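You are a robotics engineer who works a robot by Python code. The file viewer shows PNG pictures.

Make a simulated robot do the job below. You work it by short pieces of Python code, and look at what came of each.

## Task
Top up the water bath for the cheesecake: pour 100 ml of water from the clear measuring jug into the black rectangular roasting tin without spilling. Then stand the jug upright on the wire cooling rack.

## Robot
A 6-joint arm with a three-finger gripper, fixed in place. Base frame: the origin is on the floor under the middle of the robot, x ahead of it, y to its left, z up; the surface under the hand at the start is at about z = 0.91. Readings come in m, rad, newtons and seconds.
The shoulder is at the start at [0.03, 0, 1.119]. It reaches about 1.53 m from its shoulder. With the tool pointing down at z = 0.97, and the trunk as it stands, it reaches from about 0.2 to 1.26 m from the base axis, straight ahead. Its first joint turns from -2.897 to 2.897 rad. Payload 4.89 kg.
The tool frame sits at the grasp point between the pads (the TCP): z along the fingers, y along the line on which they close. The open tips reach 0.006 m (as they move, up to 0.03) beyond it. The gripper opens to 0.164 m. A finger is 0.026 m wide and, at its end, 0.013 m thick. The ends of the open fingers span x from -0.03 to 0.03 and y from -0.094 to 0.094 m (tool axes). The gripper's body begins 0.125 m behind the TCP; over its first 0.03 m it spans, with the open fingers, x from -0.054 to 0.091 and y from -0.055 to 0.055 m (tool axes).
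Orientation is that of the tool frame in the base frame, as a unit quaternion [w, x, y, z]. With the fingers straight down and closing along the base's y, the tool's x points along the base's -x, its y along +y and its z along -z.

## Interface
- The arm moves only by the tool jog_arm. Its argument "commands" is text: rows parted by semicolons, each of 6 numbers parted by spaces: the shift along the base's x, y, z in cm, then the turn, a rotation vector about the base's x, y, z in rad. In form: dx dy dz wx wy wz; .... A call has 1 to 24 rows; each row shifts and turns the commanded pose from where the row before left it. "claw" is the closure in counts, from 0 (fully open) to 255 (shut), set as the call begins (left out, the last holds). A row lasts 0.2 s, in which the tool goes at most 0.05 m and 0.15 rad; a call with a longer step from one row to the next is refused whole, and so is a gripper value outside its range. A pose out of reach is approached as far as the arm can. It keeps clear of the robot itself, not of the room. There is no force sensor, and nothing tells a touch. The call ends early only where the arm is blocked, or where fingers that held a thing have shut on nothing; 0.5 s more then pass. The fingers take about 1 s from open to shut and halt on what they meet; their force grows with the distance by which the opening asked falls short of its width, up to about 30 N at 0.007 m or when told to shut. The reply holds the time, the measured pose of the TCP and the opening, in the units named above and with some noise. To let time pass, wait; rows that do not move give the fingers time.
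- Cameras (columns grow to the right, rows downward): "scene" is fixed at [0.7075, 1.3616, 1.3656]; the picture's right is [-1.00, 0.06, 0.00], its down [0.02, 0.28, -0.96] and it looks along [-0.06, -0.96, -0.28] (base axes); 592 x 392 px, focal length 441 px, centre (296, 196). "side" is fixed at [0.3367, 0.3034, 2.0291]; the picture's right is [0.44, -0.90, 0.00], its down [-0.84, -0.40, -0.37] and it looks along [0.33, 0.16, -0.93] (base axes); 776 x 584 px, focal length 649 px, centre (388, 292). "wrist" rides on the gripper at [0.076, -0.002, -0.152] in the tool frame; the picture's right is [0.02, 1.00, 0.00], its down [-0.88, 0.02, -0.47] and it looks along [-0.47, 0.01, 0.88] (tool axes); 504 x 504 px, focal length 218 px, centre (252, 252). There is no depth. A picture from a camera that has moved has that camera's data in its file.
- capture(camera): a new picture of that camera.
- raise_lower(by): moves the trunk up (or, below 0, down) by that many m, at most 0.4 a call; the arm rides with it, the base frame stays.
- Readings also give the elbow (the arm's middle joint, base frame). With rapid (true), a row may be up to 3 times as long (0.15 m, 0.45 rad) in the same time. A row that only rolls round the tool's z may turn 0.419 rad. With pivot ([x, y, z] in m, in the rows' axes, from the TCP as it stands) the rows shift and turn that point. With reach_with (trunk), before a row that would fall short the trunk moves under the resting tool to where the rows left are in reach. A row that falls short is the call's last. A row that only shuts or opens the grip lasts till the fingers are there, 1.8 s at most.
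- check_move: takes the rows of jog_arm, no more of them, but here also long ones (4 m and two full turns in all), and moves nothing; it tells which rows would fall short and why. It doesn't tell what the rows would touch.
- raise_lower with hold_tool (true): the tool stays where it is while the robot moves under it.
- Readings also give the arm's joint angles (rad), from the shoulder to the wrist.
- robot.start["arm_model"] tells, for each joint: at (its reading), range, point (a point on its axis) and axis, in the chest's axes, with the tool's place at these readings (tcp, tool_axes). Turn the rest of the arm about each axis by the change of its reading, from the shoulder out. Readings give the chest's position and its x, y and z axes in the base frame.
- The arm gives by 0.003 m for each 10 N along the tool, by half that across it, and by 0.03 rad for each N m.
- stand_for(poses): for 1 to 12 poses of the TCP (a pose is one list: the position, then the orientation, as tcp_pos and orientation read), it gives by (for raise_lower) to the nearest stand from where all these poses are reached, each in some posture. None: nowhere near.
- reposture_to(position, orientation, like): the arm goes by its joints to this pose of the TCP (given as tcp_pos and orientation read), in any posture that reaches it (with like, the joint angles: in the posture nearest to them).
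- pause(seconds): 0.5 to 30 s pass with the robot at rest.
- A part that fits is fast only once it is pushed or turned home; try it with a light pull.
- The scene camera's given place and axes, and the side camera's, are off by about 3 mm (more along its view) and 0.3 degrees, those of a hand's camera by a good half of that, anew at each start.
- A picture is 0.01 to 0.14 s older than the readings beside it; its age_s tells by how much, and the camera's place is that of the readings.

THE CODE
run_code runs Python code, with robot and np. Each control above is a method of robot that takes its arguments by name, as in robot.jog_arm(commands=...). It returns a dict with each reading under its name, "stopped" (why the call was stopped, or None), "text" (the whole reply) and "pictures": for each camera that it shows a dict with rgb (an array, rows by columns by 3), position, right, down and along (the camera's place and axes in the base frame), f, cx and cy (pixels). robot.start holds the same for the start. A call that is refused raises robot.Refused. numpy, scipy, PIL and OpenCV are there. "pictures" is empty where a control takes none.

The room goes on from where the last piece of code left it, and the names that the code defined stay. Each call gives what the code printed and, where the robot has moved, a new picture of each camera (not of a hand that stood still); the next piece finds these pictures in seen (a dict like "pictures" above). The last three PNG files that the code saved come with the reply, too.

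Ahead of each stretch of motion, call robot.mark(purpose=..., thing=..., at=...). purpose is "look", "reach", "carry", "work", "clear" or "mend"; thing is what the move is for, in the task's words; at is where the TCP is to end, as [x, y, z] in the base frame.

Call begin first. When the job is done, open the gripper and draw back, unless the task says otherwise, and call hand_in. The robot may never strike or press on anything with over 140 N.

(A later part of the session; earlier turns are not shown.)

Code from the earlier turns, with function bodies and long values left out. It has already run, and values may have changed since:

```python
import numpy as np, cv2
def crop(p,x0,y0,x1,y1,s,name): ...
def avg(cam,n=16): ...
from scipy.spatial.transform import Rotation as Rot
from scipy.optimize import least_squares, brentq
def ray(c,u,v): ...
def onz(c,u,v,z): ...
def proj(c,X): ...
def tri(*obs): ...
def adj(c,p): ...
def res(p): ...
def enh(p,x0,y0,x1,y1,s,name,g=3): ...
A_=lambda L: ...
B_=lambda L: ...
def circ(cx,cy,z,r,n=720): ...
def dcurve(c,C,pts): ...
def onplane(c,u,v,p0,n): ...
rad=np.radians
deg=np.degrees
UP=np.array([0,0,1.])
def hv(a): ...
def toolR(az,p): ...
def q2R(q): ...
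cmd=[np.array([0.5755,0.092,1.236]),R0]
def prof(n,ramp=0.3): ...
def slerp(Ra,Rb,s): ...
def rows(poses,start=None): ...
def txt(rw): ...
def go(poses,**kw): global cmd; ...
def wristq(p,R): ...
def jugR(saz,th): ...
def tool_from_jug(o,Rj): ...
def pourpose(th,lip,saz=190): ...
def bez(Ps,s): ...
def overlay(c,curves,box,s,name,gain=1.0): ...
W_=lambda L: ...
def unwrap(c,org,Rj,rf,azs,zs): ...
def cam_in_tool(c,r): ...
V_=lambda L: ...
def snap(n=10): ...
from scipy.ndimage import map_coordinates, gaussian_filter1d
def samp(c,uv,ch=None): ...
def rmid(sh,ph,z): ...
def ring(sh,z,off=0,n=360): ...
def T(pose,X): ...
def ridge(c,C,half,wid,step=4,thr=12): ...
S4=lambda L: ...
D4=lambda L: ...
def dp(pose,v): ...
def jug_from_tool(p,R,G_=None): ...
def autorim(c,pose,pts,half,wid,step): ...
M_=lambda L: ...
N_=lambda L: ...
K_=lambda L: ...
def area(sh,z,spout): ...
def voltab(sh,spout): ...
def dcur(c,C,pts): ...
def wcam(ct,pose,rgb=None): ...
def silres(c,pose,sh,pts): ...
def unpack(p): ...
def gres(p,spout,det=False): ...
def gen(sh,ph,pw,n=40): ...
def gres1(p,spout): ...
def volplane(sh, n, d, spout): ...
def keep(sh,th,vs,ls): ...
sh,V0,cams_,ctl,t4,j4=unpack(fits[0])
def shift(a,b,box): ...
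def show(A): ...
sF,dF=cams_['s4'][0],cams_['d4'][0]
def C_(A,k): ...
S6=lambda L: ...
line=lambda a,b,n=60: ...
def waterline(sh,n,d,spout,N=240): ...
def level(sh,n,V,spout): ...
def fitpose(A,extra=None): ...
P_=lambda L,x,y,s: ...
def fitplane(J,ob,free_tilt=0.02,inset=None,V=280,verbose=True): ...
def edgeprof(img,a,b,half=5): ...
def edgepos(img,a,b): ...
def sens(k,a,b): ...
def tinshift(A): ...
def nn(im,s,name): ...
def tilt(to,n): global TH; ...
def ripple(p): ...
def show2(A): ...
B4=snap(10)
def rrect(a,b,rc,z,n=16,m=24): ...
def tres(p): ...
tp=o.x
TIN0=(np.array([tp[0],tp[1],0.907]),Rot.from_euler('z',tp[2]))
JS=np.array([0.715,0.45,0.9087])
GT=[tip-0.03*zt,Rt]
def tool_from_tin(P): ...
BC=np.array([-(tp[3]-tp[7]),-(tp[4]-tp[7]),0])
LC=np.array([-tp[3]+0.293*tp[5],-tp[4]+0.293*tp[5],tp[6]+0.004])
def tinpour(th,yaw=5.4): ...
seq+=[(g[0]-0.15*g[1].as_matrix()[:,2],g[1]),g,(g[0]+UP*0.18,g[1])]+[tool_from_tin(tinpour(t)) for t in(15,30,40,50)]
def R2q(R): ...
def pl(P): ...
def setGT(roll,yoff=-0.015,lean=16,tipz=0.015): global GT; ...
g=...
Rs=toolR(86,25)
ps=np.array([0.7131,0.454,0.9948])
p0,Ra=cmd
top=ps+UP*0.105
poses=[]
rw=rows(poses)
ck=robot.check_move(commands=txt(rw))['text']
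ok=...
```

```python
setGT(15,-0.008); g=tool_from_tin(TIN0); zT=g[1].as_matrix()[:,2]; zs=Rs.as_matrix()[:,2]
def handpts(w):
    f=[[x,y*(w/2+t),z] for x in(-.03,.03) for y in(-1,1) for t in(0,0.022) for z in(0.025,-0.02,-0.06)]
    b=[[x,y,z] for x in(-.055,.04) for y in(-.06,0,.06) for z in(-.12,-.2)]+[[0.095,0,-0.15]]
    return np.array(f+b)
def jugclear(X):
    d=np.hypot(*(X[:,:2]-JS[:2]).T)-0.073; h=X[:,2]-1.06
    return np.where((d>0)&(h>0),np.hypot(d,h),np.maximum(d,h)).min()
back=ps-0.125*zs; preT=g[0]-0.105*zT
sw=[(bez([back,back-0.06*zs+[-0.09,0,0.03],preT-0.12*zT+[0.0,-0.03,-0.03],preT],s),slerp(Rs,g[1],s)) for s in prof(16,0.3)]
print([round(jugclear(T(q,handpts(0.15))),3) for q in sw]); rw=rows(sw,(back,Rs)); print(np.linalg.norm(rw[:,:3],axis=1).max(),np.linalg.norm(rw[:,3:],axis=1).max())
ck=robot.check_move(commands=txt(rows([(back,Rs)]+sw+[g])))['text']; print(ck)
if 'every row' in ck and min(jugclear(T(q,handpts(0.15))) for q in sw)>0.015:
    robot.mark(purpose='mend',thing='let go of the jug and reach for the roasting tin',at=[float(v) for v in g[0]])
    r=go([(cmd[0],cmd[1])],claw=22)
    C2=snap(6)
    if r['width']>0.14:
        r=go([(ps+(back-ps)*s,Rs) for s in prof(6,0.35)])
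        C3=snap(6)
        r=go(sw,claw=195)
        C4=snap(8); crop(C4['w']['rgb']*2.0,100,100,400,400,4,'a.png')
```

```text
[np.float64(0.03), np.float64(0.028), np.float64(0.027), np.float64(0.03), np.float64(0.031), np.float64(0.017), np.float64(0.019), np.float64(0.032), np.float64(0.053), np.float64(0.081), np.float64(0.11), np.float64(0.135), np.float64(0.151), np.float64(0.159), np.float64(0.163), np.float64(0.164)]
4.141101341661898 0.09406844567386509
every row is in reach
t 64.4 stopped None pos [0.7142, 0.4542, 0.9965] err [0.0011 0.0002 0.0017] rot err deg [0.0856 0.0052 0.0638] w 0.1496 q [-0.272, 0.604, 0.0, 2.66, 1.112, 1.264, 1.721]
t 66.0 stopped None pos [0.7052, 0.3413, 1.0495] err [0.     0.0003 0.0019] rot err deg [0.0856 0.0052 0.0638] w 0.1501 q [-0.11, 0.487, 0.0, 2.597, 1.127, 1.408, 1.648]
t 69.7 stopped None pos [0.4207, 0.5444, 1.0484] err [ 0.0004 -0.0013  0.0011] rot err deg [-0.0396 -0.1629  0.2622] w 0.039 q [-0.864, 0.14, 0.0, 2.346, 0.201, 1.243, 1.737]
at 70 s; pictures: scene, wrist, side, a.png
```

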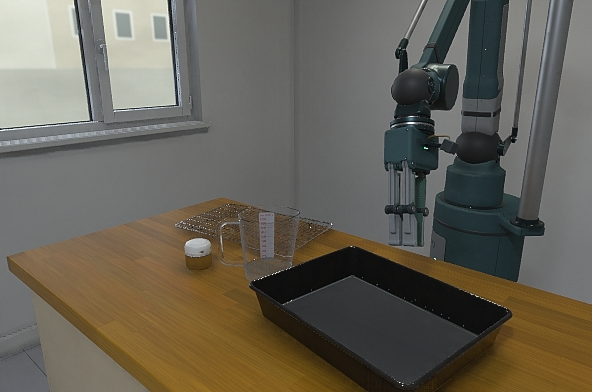

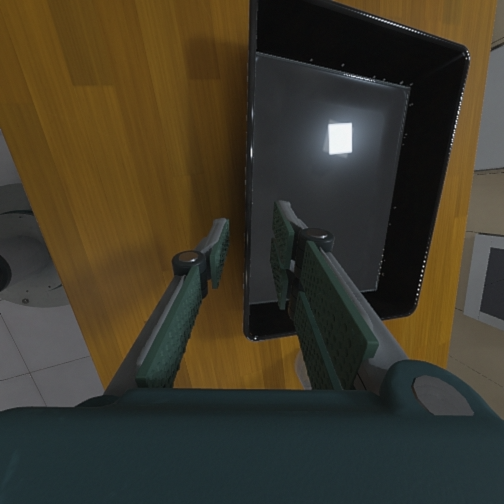

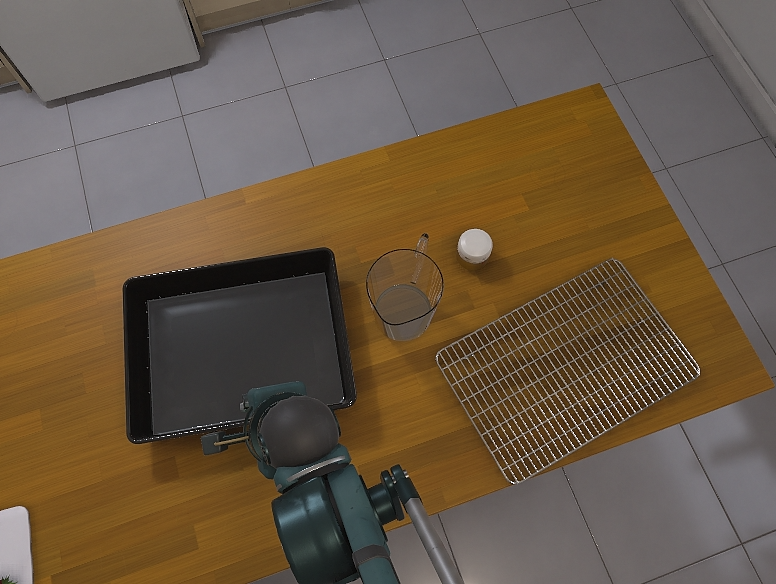

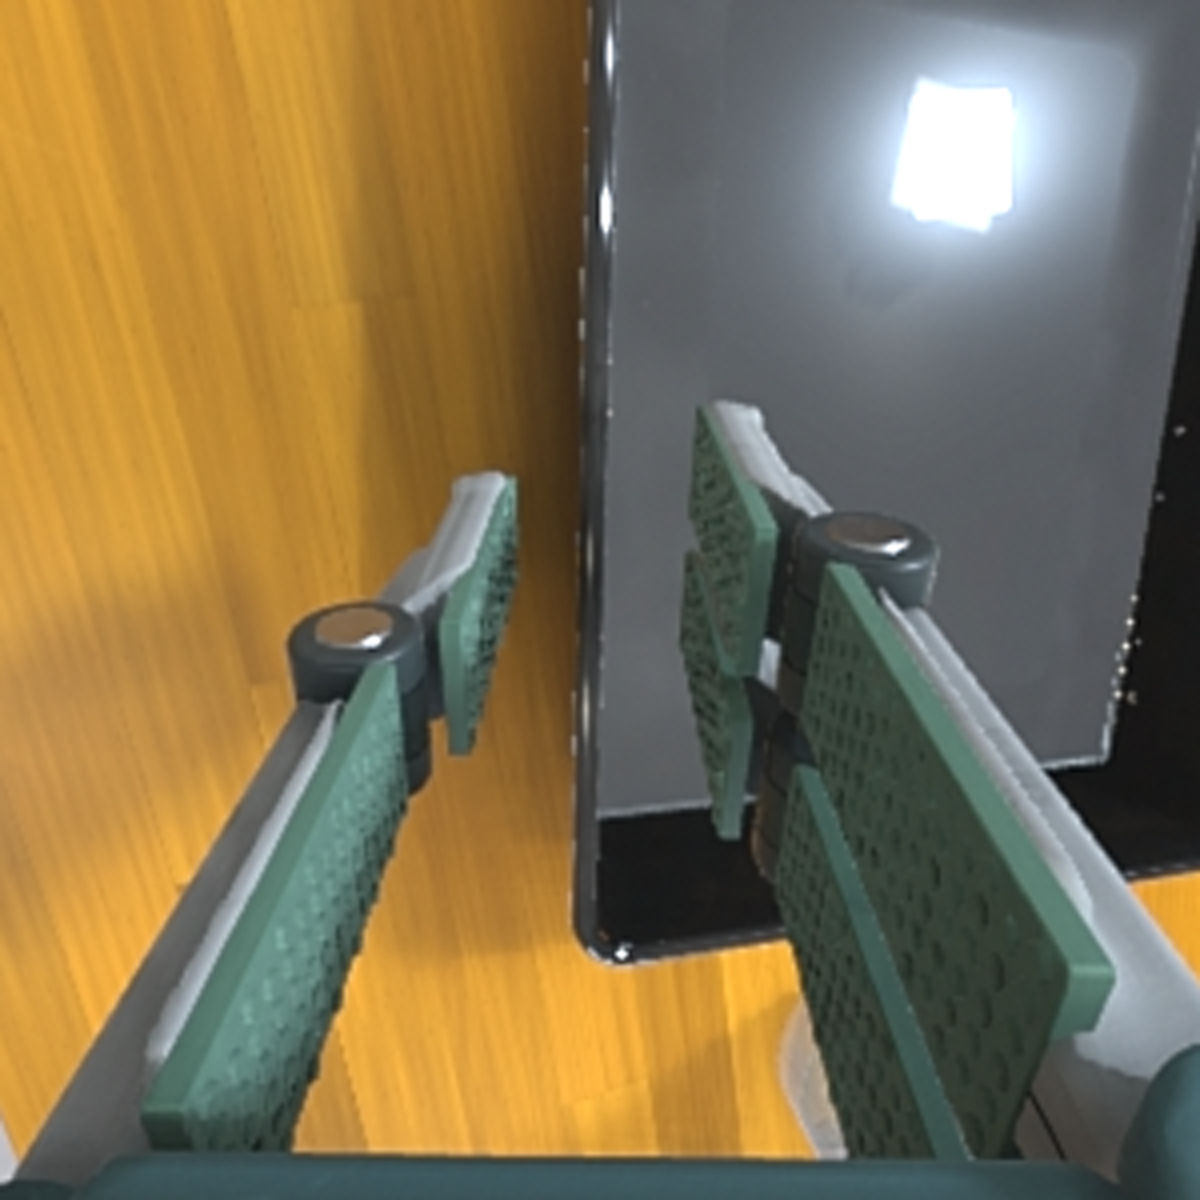

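```python
cw=wcam(ctl,tuple(cmd),C4['w']['rgb'])
overlay(cw,[(T(TIN0,rrect(tp[3],tp[4],tp[5],tp[6],6,50)),(0,255,0)),(T(TIN0,rrect(tp[3]-tp[7],tp[4]-tp[7],0.004,0.005,3,50)),(255,0,255))],(190,0,504,380),3,'a.png',2)
e=proj(cw,T(TIN0,np.array([-tp[3],0,tp[6]]))); print(e)
if abs(e[0]-249)<3:
    p0=cmd[0].copy()
    r=go([(p0+(g[0]-p0)*s,g[1]) for s in prof(8,0.4)],claw=213)
    C5=snap(4); crop(C5['w']['rgb']*2.0,130,140,380,400,4,'b.png')
    if r['stopped'] is None and np.linalg.norm(np.array(r['tcp_pos'])-g[0])<0.003:
        r=go([(cmd[0],cmd[1])],claw=255)
        C6=snap(4); crop(C6['w']['rgb']*2.0,130,140,380,400,4,'c.png')
```

```text
[250.7819 192.3444]
t 71.6 stopped None pos [0.4289, 0.5848, 0.9502] err [0.0017 0.0007 0.0003] rot err deg [-0.0396 -0.1629  0.2622] w 0.0268 q [-0.897, 0.342, 0.0, 2.543, 0.19, 1.236, 1.772]
t 72.7 stopped None pos [0.4288, 0.5846, 0.9501] err [0.0016 0.0005 0.0002] rot err deg [ 0.2208 -0.1133  0.0195] w 0.0075 q [-0.897, 0.342, 0.0, 2.543, 0.188, 1.234, 1.775]
at 73 s; pictures: scene, wrist, side, a.png, b.png, c.png
```

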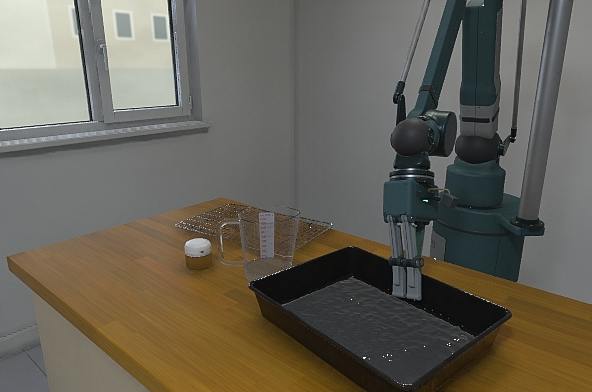

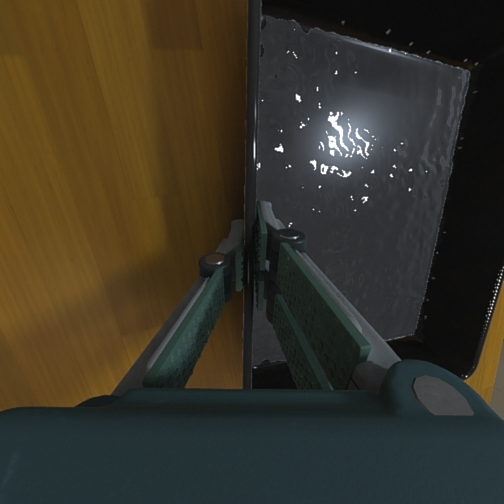

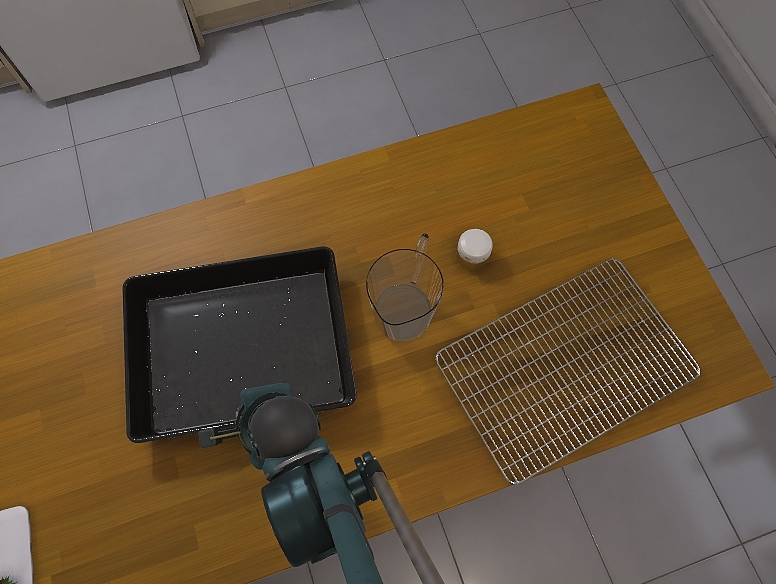

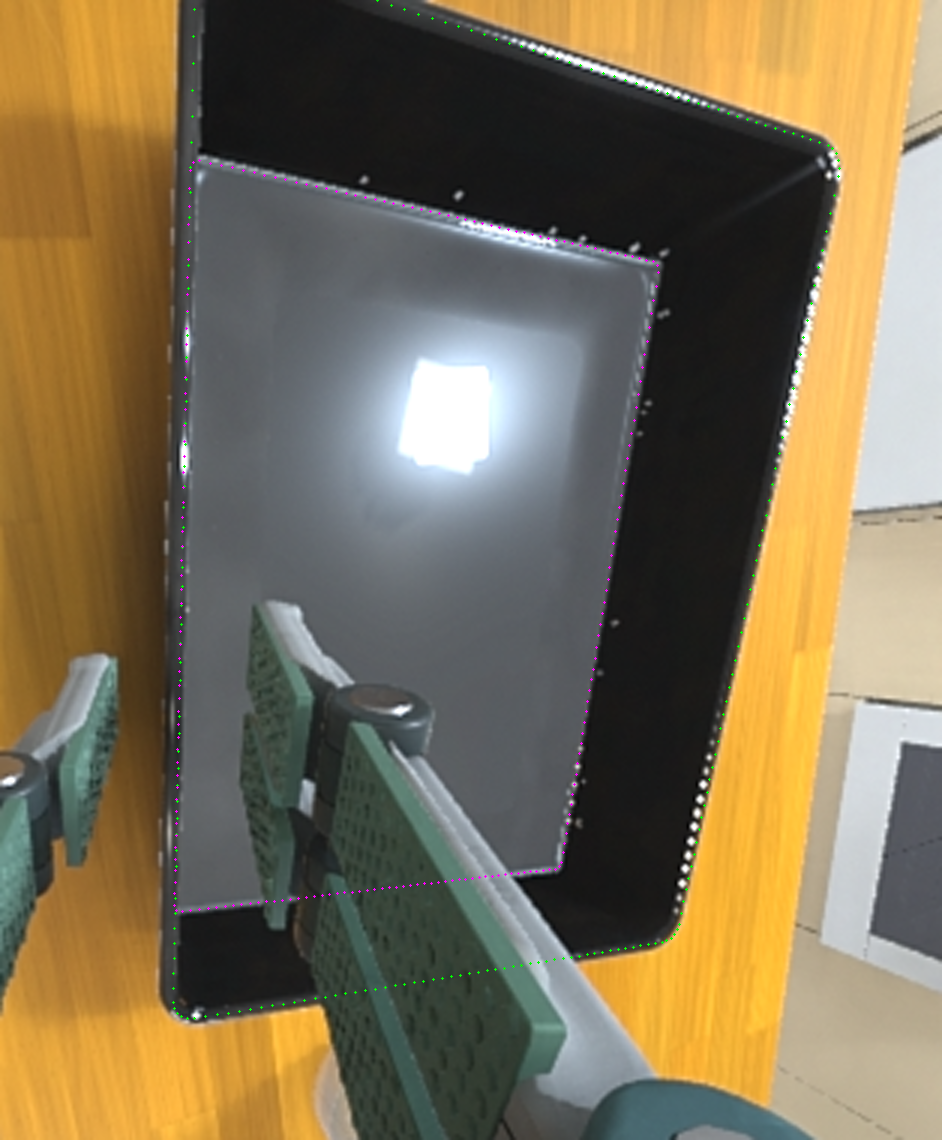

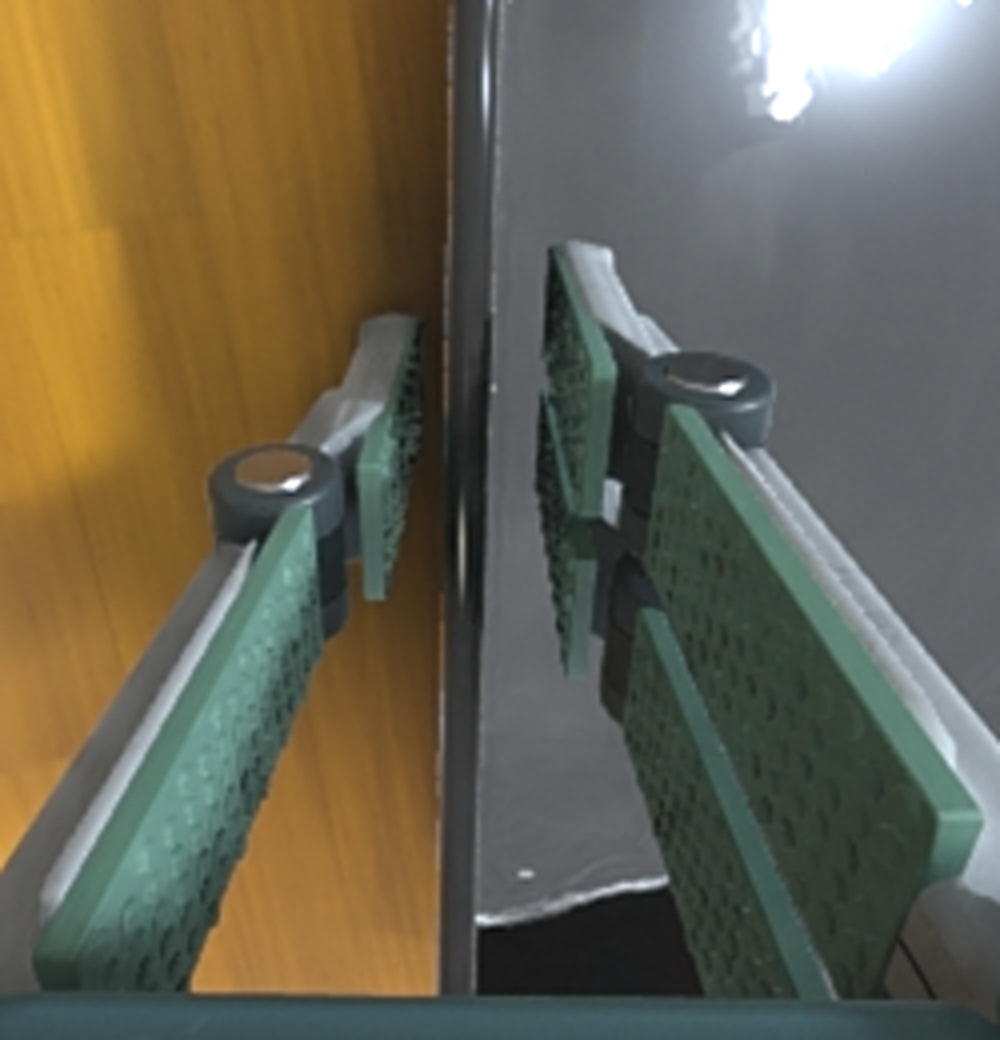

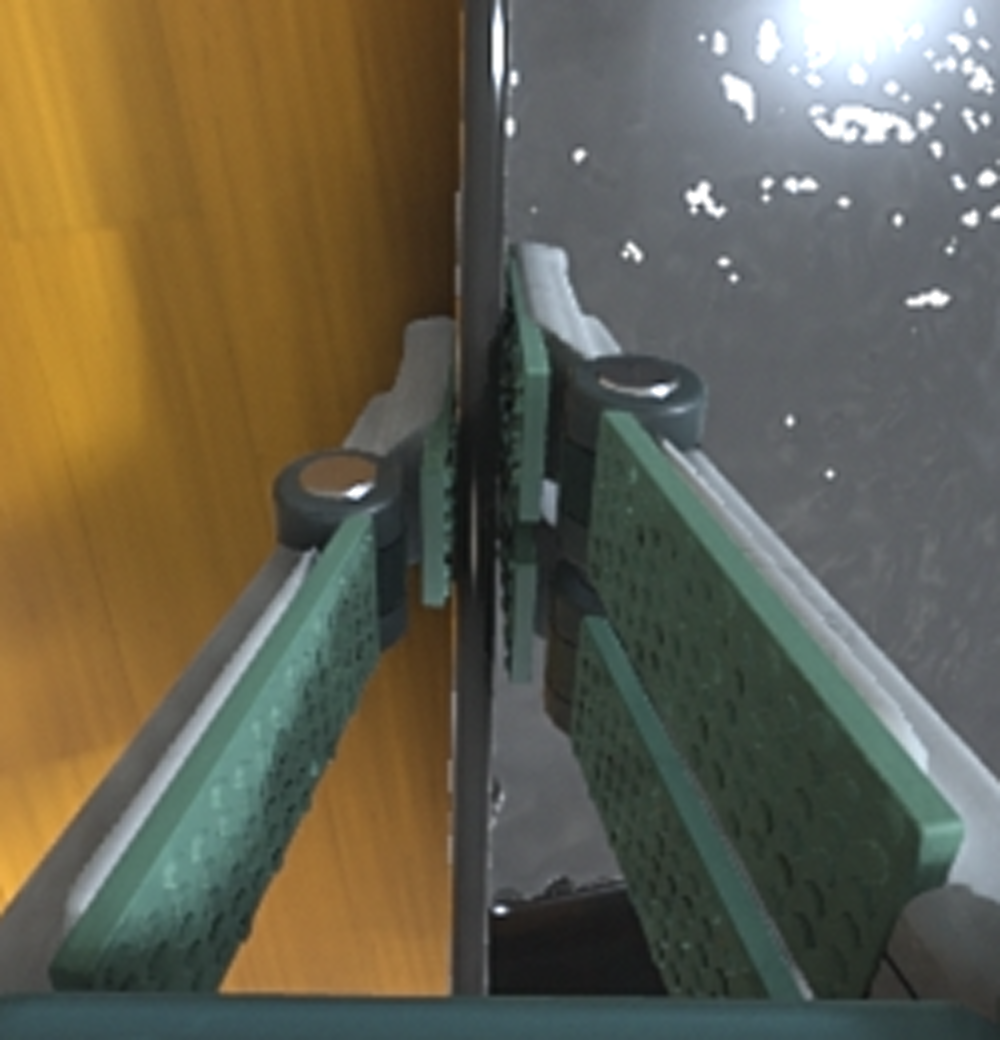

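```python
TIN1=(TIN0[0]+0.002*hv(35.6),TIN0[1])
GT=[TIN1[1].inv().apply(cmd[0]-TIN1[0]),TIN1[1].inv()*cmd[1]]; gT0=(cmd[0].copy(),cmd[1])
EB=np.array([BC[0],0,0])
def tinlift(a,h):
    R=TIN1[1]*Rot.from_euler('y',-rad(a)); return (T(TIN1,EB)+UP*h-R.apply(EB),R)
poses=[tool_from_tin(tinlift(11*s,0.014*s**2)) for s in prof(10,0.45)]
ck=robot.check_move(commands=txt(rows(poses)))['text']; print(ck)
if 'every row' in ck:
    robot.mark(purpose='mend',thing='lift the roasting tin to return the excess water to the jug',at=[float(v) for v in tool_from_tin(tinpour(25))[0]])
    r=go(poses)
    C7=snap(4); crop(C7['w']['rgb']*2.0,130,140,380,400,4,'a.png'); crop(C7['s']['rgb']*1.8,230,190,530,392,4,'b.png')
```

```text
every row is in reach
t 76.5 stopped None pos [0.4221, 0.5807, 0.9602] err [ 0.0014  0.0013 -0.0003] rot err deg [-1.3159  1.3049  0.2638] w 0.0075 q [-0.925, 0.298, 0.0, 2.59, 0.138, 1.087, 1.775]
at 77 s; pictures: scene, wrist, side, a.png, b.png
```

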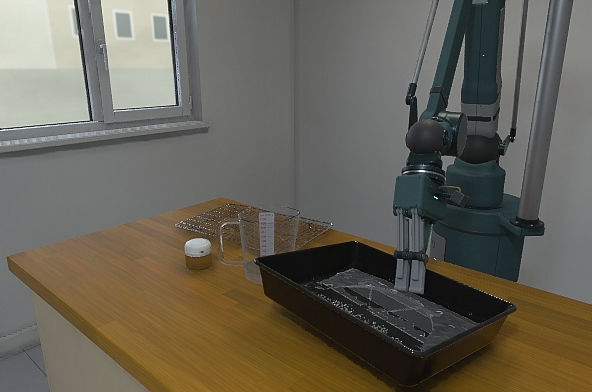

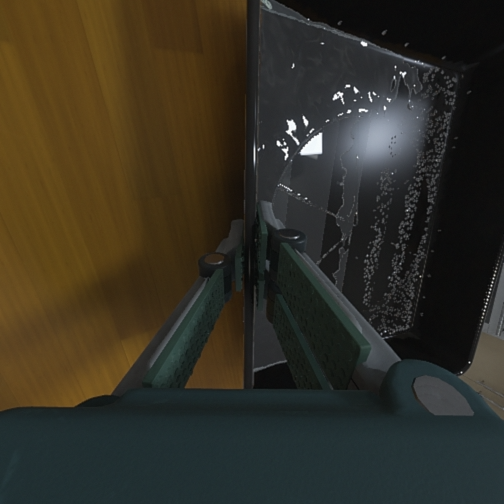

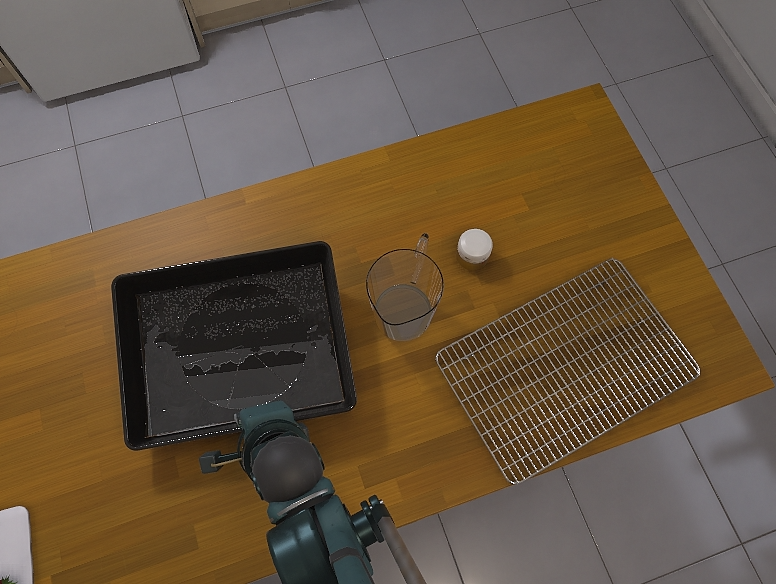

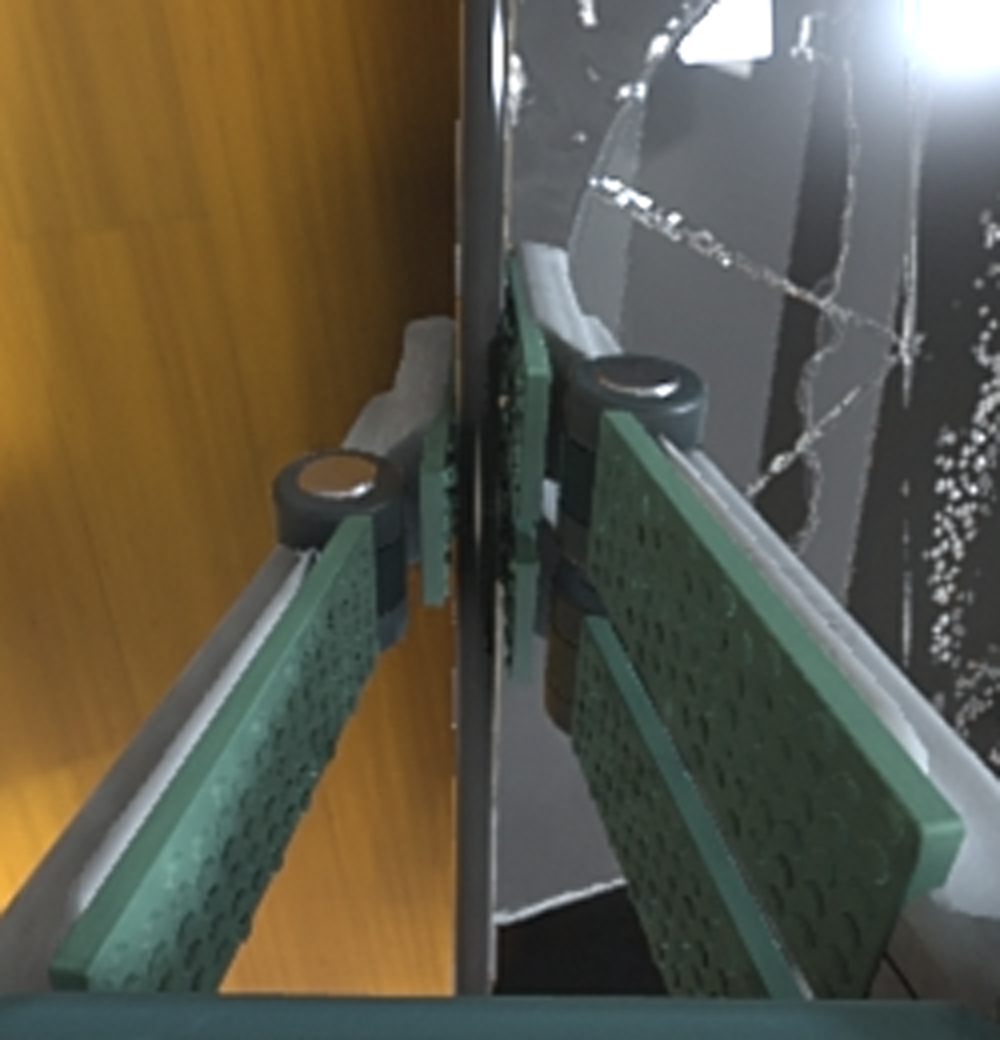

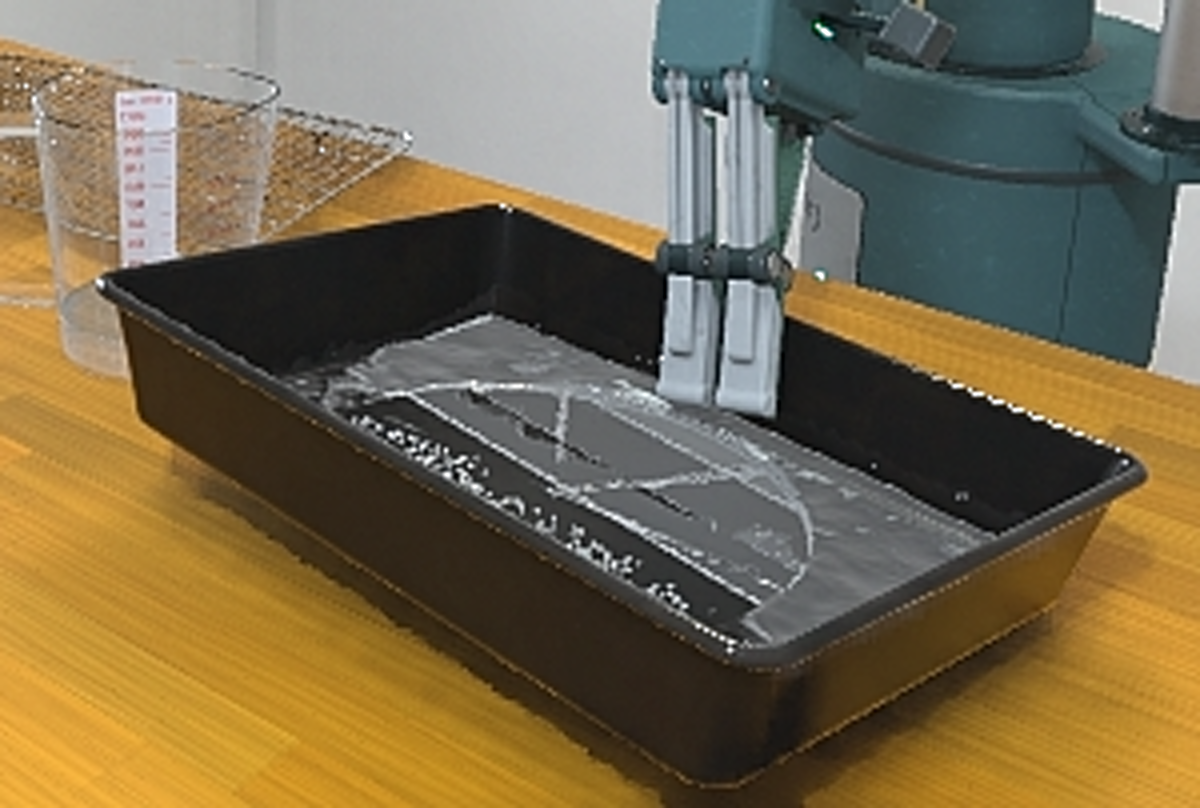

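```python
C8=snap(6)
RIM=rrect(tp[3],tp[4],tp[5],tp[6],8,40)
def tinedges(c,P,half=6,thr=18):
    X=T(P,RIM); uv=proj(c,X); t=np.roll(uv,-1,0)-np.roll(uv,1,0); t/=np.linalg.norm(t,axis=1)[:,None]; n=np.stack([-t[:,1],t[:,0]],1)
    n*=np.sign(((uv-uv.mean(0))*n).sum(1))[:,None]; rp=0.004*c['f']/((X-c['position'])@c['along'])
    s=np.arange(-half,half+.01,0.1); out=[]; H,W=c['rgb'].shape[:2]
    for i in range(0,len(uv),2):
        p0=uv[i]+n[i]*rp[i]
        if not(8<p0[0]<W-8 and 8<p0[1]<H-8): continue
        p=samp(c,p0+n[i]*s[:,None],[1,0,0]); d=gaussian_filter1d(p,7,order=1)*10; j=np.argmax(d)
        if d[j]>thr and 15<j<len(s)-15 and p[j-15]<45: out.append((i,p0+n[i]*s[j],n[i]))
    return out
def fittin(A,P,its=(8,4,3)):
    cs=[C_(A,'d'),C_(A,'s')]
    for half in its:
        E=[tinedges(c,P,half) for c in cs]
        def r(v):
            X=T(dp(P,v),RIM); out=[]
            for c,e in zip(cs,E):
                if not e: continue
                i=[k[0] for k in e]; out.append(((np.array([k[1] for k in e])-proj(c,X[i]))*np.array([k[2] for k in e])).sum(1)-0.004*c['f']/((X[i]-c['position'])@c['along']))
            return np.r_[np.concatenate(out)/0.5,v[:3]/0.01,v[3:]/0.05]
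        o=least_squares(r,np.zeros(6),loss='cauchy' if half<6 else 'soft_l1',x_scale=0.01); P=dp(P,o.x)
    n=P[1].inv().apply(UP); print('n pts',[len(e) for e in E],'mad',np.median(np.abs(o.fun)).round(2),'origin',P[0],'tilt',deg(np.arccos(n[2])).round(2),'dir',deg(np.arctan2(n[1],n[0])).round(1))
    return P
P8=fittin(C8,tinlift(6.5,0.012))
Pc=tinlift(11,0.014); print('vs commanded',deg((Pc[1].inv()*P8[1]).as_rotvec()),P8[0]-Pc[0],T(P8,rrect(-BC[0],-BC[1],0.004,0))[:,2].min())
overlay(C_(C8,'d'),[(T(P8,RIM),(0,255,0))],(100,230,370,460),4,'a.png',2.2)
overlay(C_(C8,'s'),[(T(P8,RIM),(0,255,0))],(230,190,530,392),4,'b.png',1.8)
crop(C8['w']['rgb']*2.5,230,0,504,400,3,'c.png')
```

```text
n pts [61, 48] mad 0.47 origin [0.5267 0.6785 0.9324] tilt 8.11 dir -0.1
vs commanded [0.0617 2.8947 0.4195] [-0.0014  0.0026 -0.0123] 0.914842061605874
at 80 s; pictures: a.png, b.png, c.png
```

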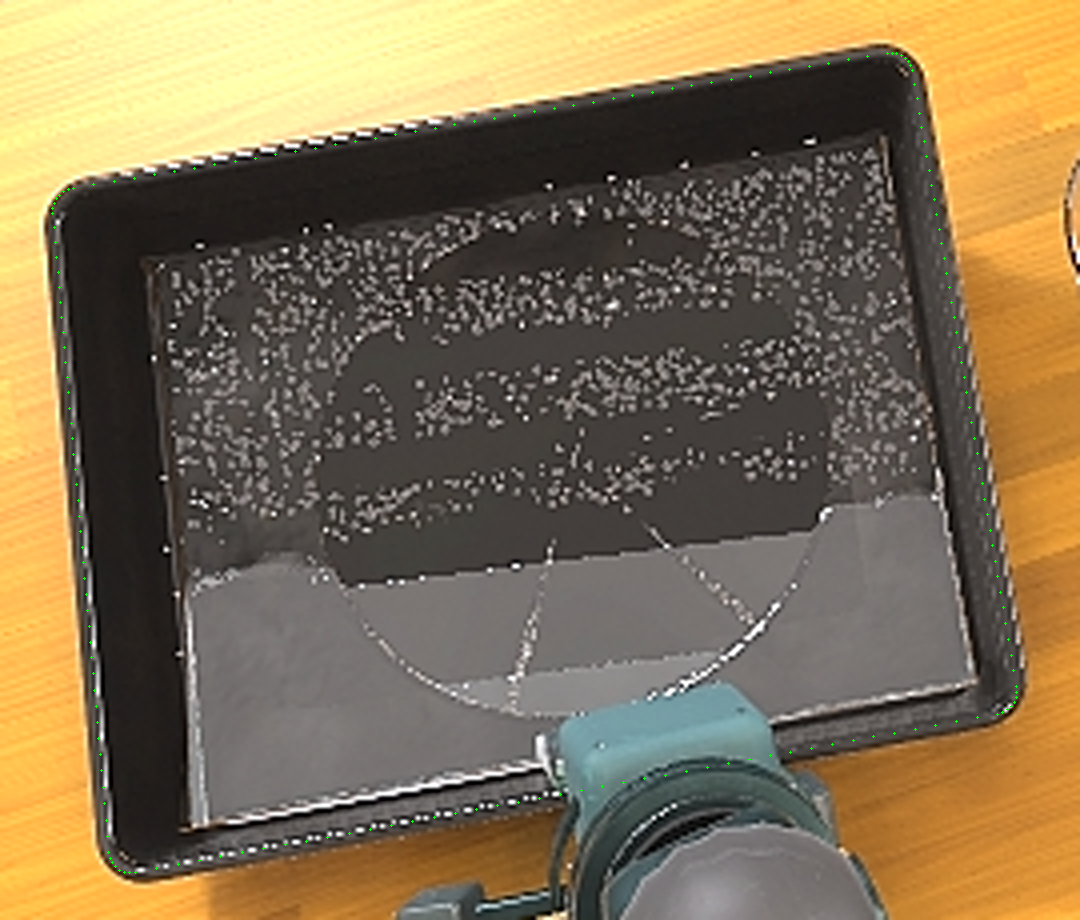

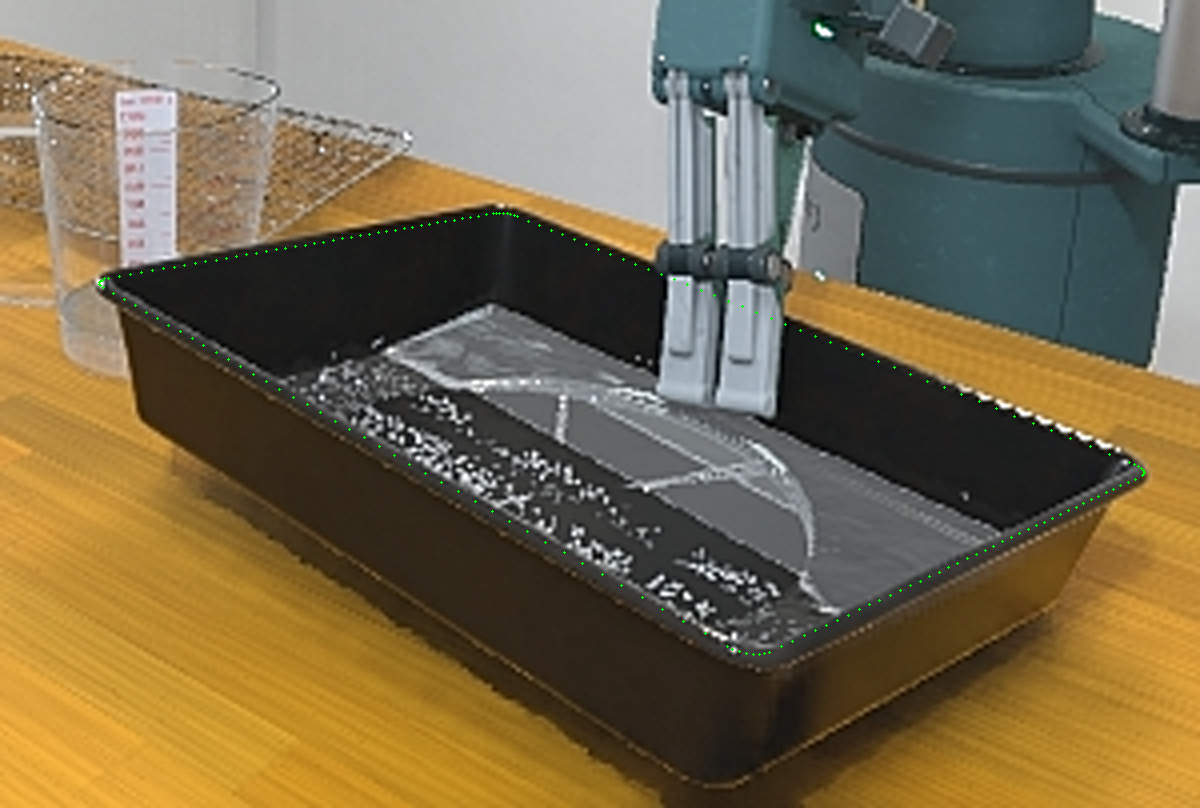

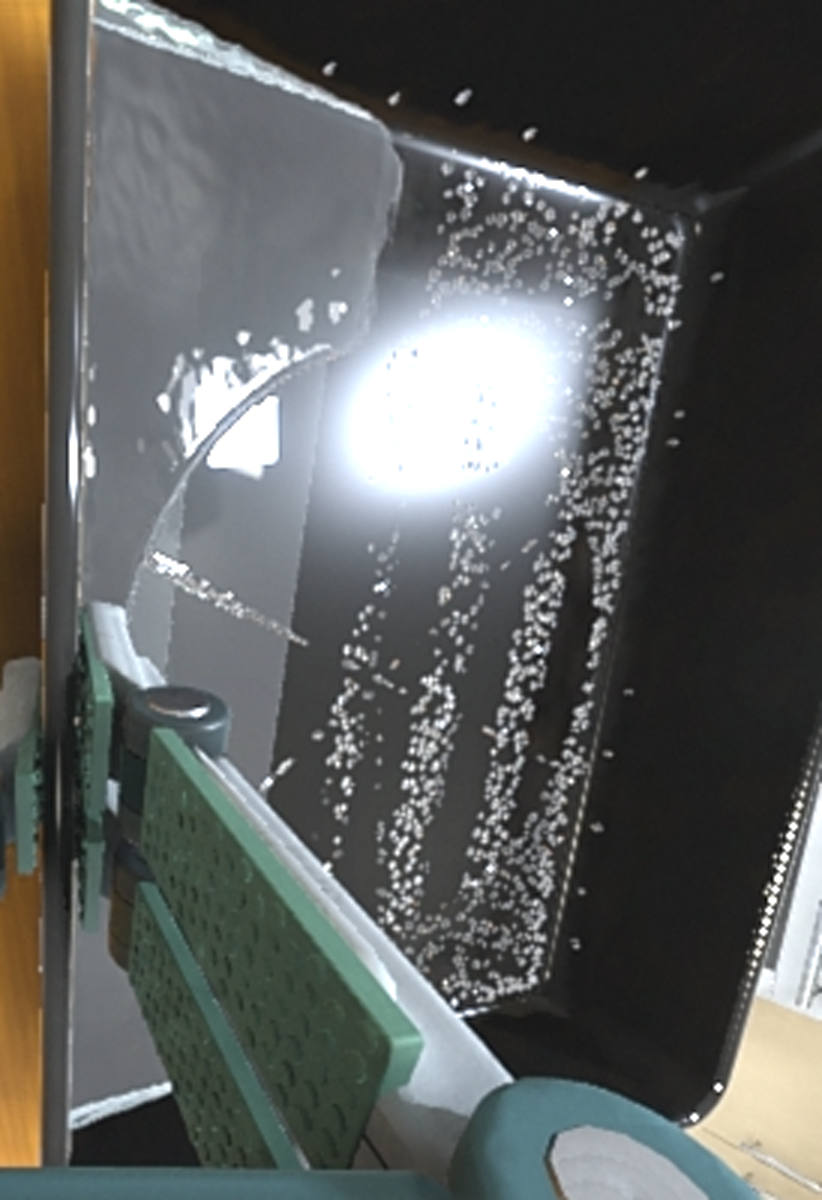

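```python
GT=[P8[1].inv().apply(cmd[0]-P8[0]),P8[1].inv()*cmd[1]]; gT1=(cmd[0].copy(),cmd[1])
# where the jug stands
Jn=(np.array([0.716,0.449,0.9087]),jugR(185,0)); rp=ridge(C_(C4,'d'),T(Jn,ring(sh,sh[2])),2.5,2.2,4,8)
o=least_squares(lambda v:dcur(dF,T(dp(Jn,np.array([v[0],v[1],0,0,0,v[2]])),ring(sh,sh[2])),rp),np.zeros(3),loss='soft_l1',f_scale=0.3); Jn=dp(Jn,np.array([o.x[0],o.x[1],0,0,0,o.x[2]])); JS=Jn[0]; print(JS,Jn[1].as_euler('ZYX',degrees=True))
ax,ay=np.meshgrid(np.linspace(-0.14,0.14,281),np.linspace(-0.18,0.18,361))
HT=tp[6]+0.003; zb=0.002+np.maximum(0,np.maximum(np.abs(ax)-0.1222,np.abs(ay)-0.162))/0.0178*(HT-0.002)
def tinvol(n,d): return np.clip(np.minimum((d-n[0]*ax-n[1]*ay)/n[2],HT)-zb,0,None).sum()*1e-6*1e6
for th in range(16,44,2):
    n=np.array([np.sin(rad(th))/2**.5]*2+[np.cos(rad(th))]); print(th,round(tinvol(n,n@[-0.138,-0.178,HT])),end='; ')
HULL=np.vstack([rrect(tp[3]+.004,tp[4]+.004,0.012,tp[6]-.004,4,30),rrect(-BC[0],-BC[1],0.004,0,3,30),rrect(-BC[0]-.03,-BC[1]-.03,0.004,0,3,20)])
def tinpour(th,yaw=10,zc=1.076):
    R=Rot.from_euler('z',rad(yaw))*Rot.from_rotvec(np.array([1,-1,0])/2**.5*rad(th))
    o=JS+0.004*hv(yaw+225)-R.apply(LC); o[2]=zc-R.apply(BC)[2]; return (o,R)
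Pe=tinpour(20); c0=T(P8,BC); c1=T(Pe,BC)
tps=[]
for s in prof(24,0.35):
    c=bez([c0,c0+UP*0.15,c0+UP*0.19,c1*0.5+c0*0.5+UP*0.10,c1],s); w=np.clip((s-0.25)/0.75,0,1); w=w*w*(3-2*w)
    R=slerp(P8[1],Pe[1],w); tps.append((c-R.apply(BC),R))
cl=[round(float(jugclear(T(q,HULL))),3) for q in tps]; print(cl)
poses=[tool_from_tin(q) for q in tps]; rw=rows(poses); print(np.linalg.norm(rw[:,:3],axis=1))
ck=robot.check_move(commands=txt(rw))['text']; print(ck)
if 'every row' in ck and min(cl)>0.014:
    r=go(poses)
    C9=snap(5); P9=fittin(C9,Pe); print(T(P9,LC)-JS,T(P9,BC)-JS)
    crop(C9['s']['rgb']*1.8,180,130,380,310,6,'a.png')
    overlay(C_(C9,'d'),[(T(P9,RIM),(0,255,0))],(130,60,480,380),3,'b.png',2)
```

```text
[0.7133 0.4504 0.9087] [-174.6463    0.        0.    ]
16 1091; 18 834; 20 648; 22 511; 24 409; 26 331; 28 269; 30 221; 32 182; 34 150; 36 124; 38 103; 40 85; 42 70; [0.036, 0.036, 0.036, 0.035, 0.035, 0.036, 0.044, 0.054, 0.051, 0.047, 0.045, 0.044, 0.042, 0.04, 0.036, 0.03, 0.028, 0.026, 0.023, 0.021, 0.019, 0.018, 0.017, 0.017]
[0.2277 0.6717 1.0819 1.4374 1.7197 1.9143 2.0122 2.0151 1.9924 1.923  1.9782 2.1257 2.3227 2.5308 2.7208 2.8713 2.6464 2.3192 1.9546 1.5775 1.2048
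 0.845  0.4997 0.1652]
every row is in reach
t 89.4 stopped None pos [0.6855, 0.608, 1.1533] err [0.0012 0.0009 0.0002] rot err deg [0.1275 0.4021 0.3309] w 0.0075 q [-0.7, 0.255, 0.0, 2.204, 0.195, 0.827, 1.99]
n pts [78, 26] mad 0.66 origin [0.8218 0.6531 1.1509] tilt 20.64 dir 41.7
[-0.0073 -0.0048  0.2308] [0.0203 0.0311 0.1711]
at 90 s; pictures: scene, wrist, side, a.png, b.png
```

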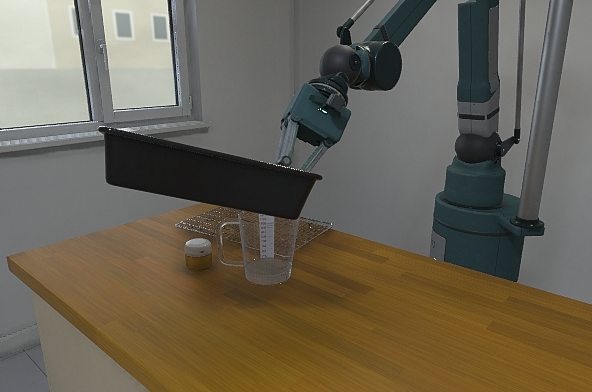

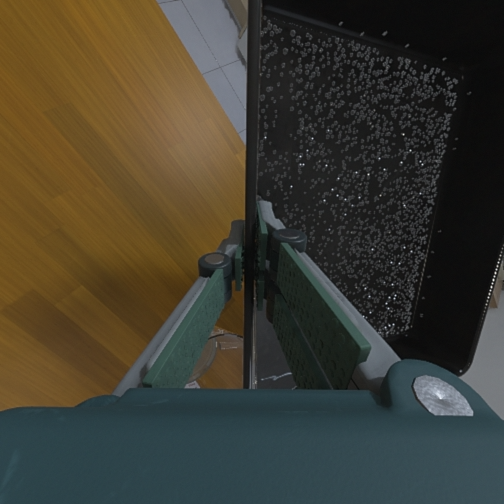

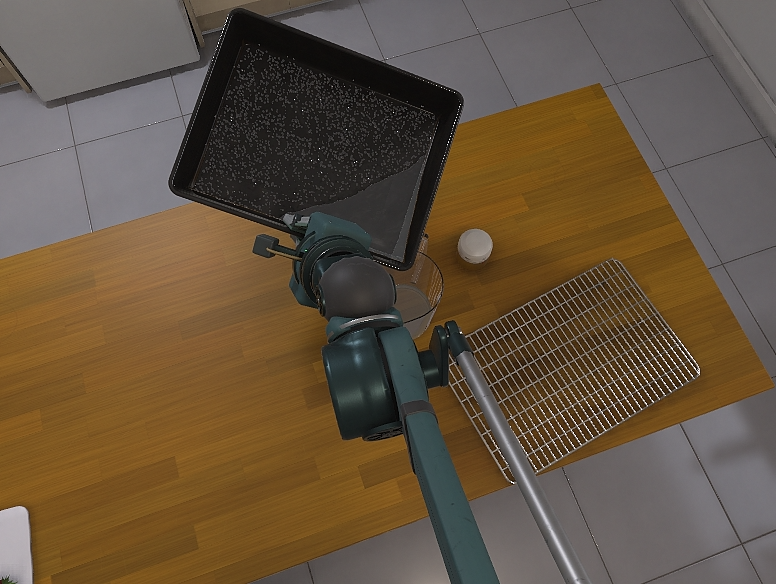

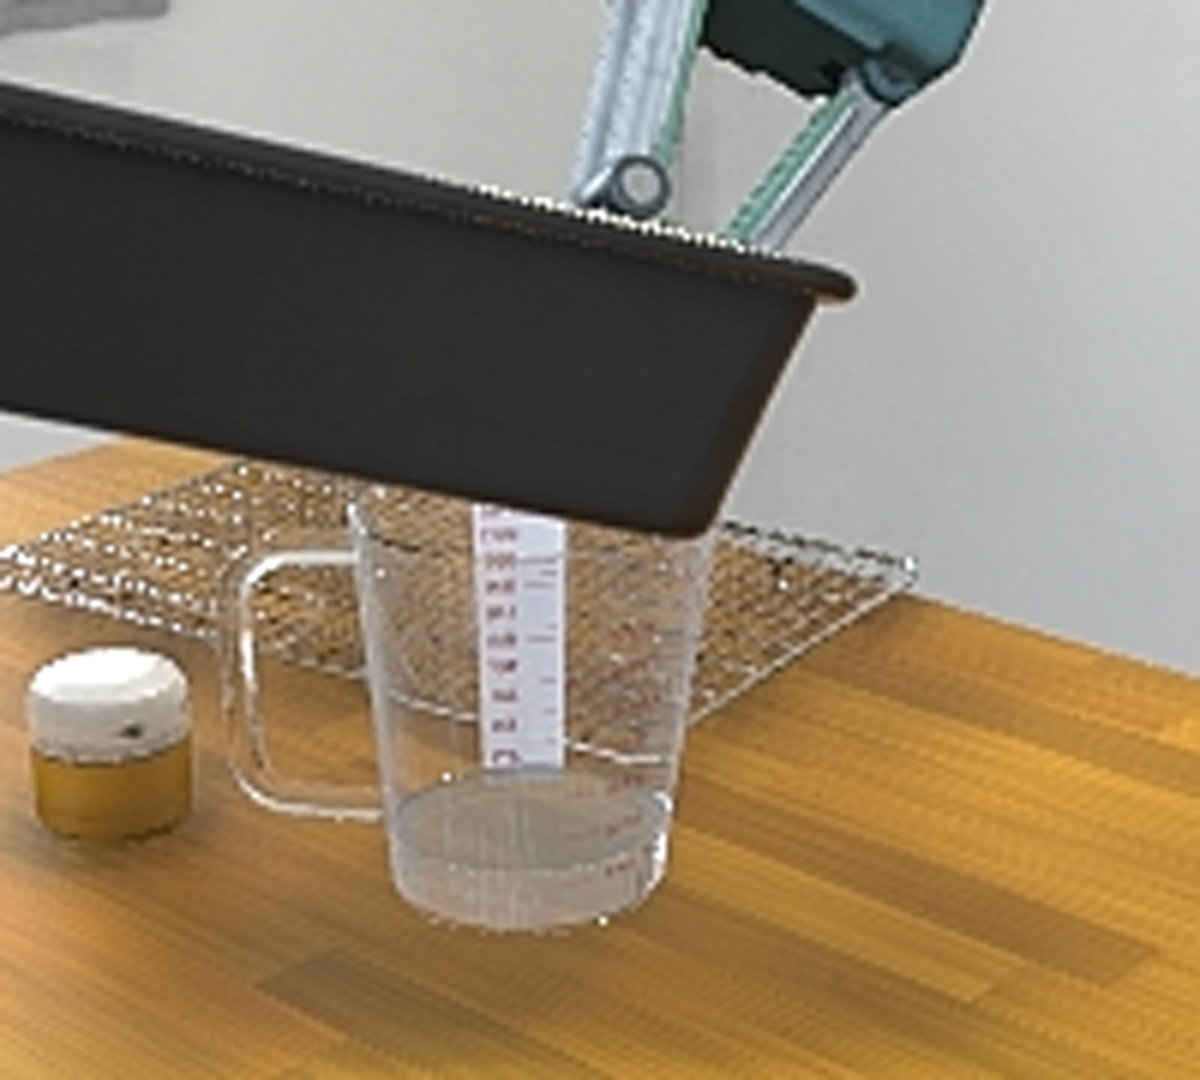

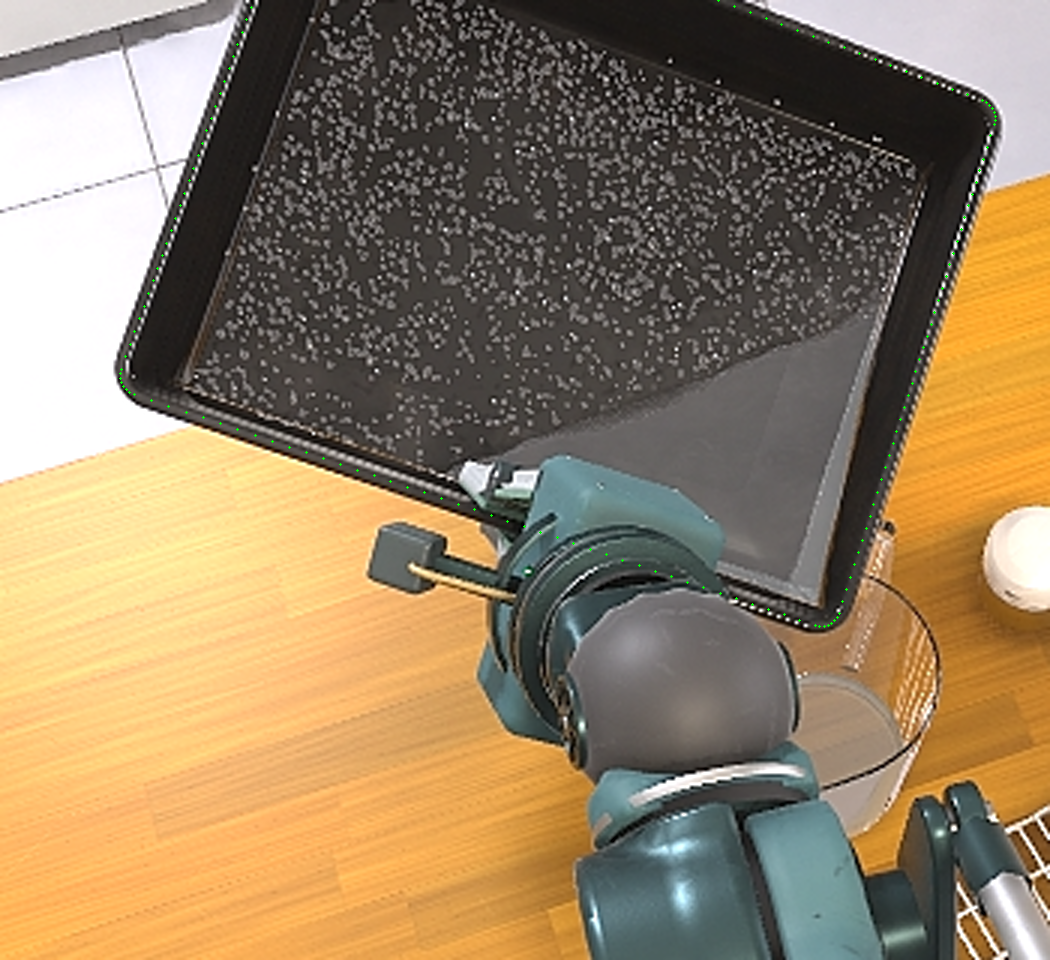

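```python
C9=snap(12); P9=fittin(C9,P9,(4,3)); print(T(P9,LC)-JS,T(P9,BC)-JS)
def poolpts(P,pts,kind,c=None):
    out=[]
    p0,n={'f':([0,0,0.002],[0,0,1]),'y':([0,-0.162,0.002],[0,HT-0.002,0.0178]),'x':([-0.1222,0,0.002],[HT-0.002,0,0.0178])}[kind]
    for u,v in pts: out.append(onplane(c or dF,u,v,T(P,np.array(p0,float)),P[1].apply(np.array(n,float))))
    return np.array(out)
n=P9[1].inv().apply(UP)
for kind,pts in(('f',[(878,298),(780,345),(700,378),(600,420),(500,448)]),('y',[(868,370),(845,490),(823,600)])):
    X=poolpts(P9,P_(pts,130,60,3),kind); d=X[:,2]-P9[0][2]; print(kind,X[:,2],[round(tinvol(n,k)) for k in d],'freeboard',n@[-0.138,-0.178,HT]-d.mean())
crop(C9['s']['rgb']*1.8,238,240,302,292,16,'a.png')
crop(C9['d']['rgb']*2.2,330,150,460,345,5,'b.png')
for nm,A in(('C4',C4),('C9',C9)):
    print(nm,A['s']['rgb'][252:283,263:273].mean((1,2)).round(0))
```

```text
n pts [84, 26] mad 0.54 origin [0.8207 0.6524 1.1527] tilt 20.51 dir 39.7
[-0.0091 -0.0051  0.2337] [0.0191 0.03   0.1738]
f [1.1313 1.1294 1.1288 1.1279 1.1294] [331, 292, 280, 263, 293] freeboard 0.012629823299871232
y [1.1289 1.1282 1.1266] [281, 268, 240] freeboard 0.0141072780649281
C4 [111. 105. 109.  99. 106.  89.  76.  84.  83.  80.  82.  78.  77.  78.  78.  78.  77.  76.  77.  77.  78.  77.  96.  78.  60.  30.  15.  15.  15.
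  15.  15.]
C9 [111. 105. 109.  98. 107.  91.  75.  84.  79.  75.  78.  74.  74.  74.  74.  73.  73.  73.  73.  73.  73.  73.  72.  82.  80.  79.  79.  79.  81.
  82.  81.]
at 93 s; pictures: a.png, b.png
```

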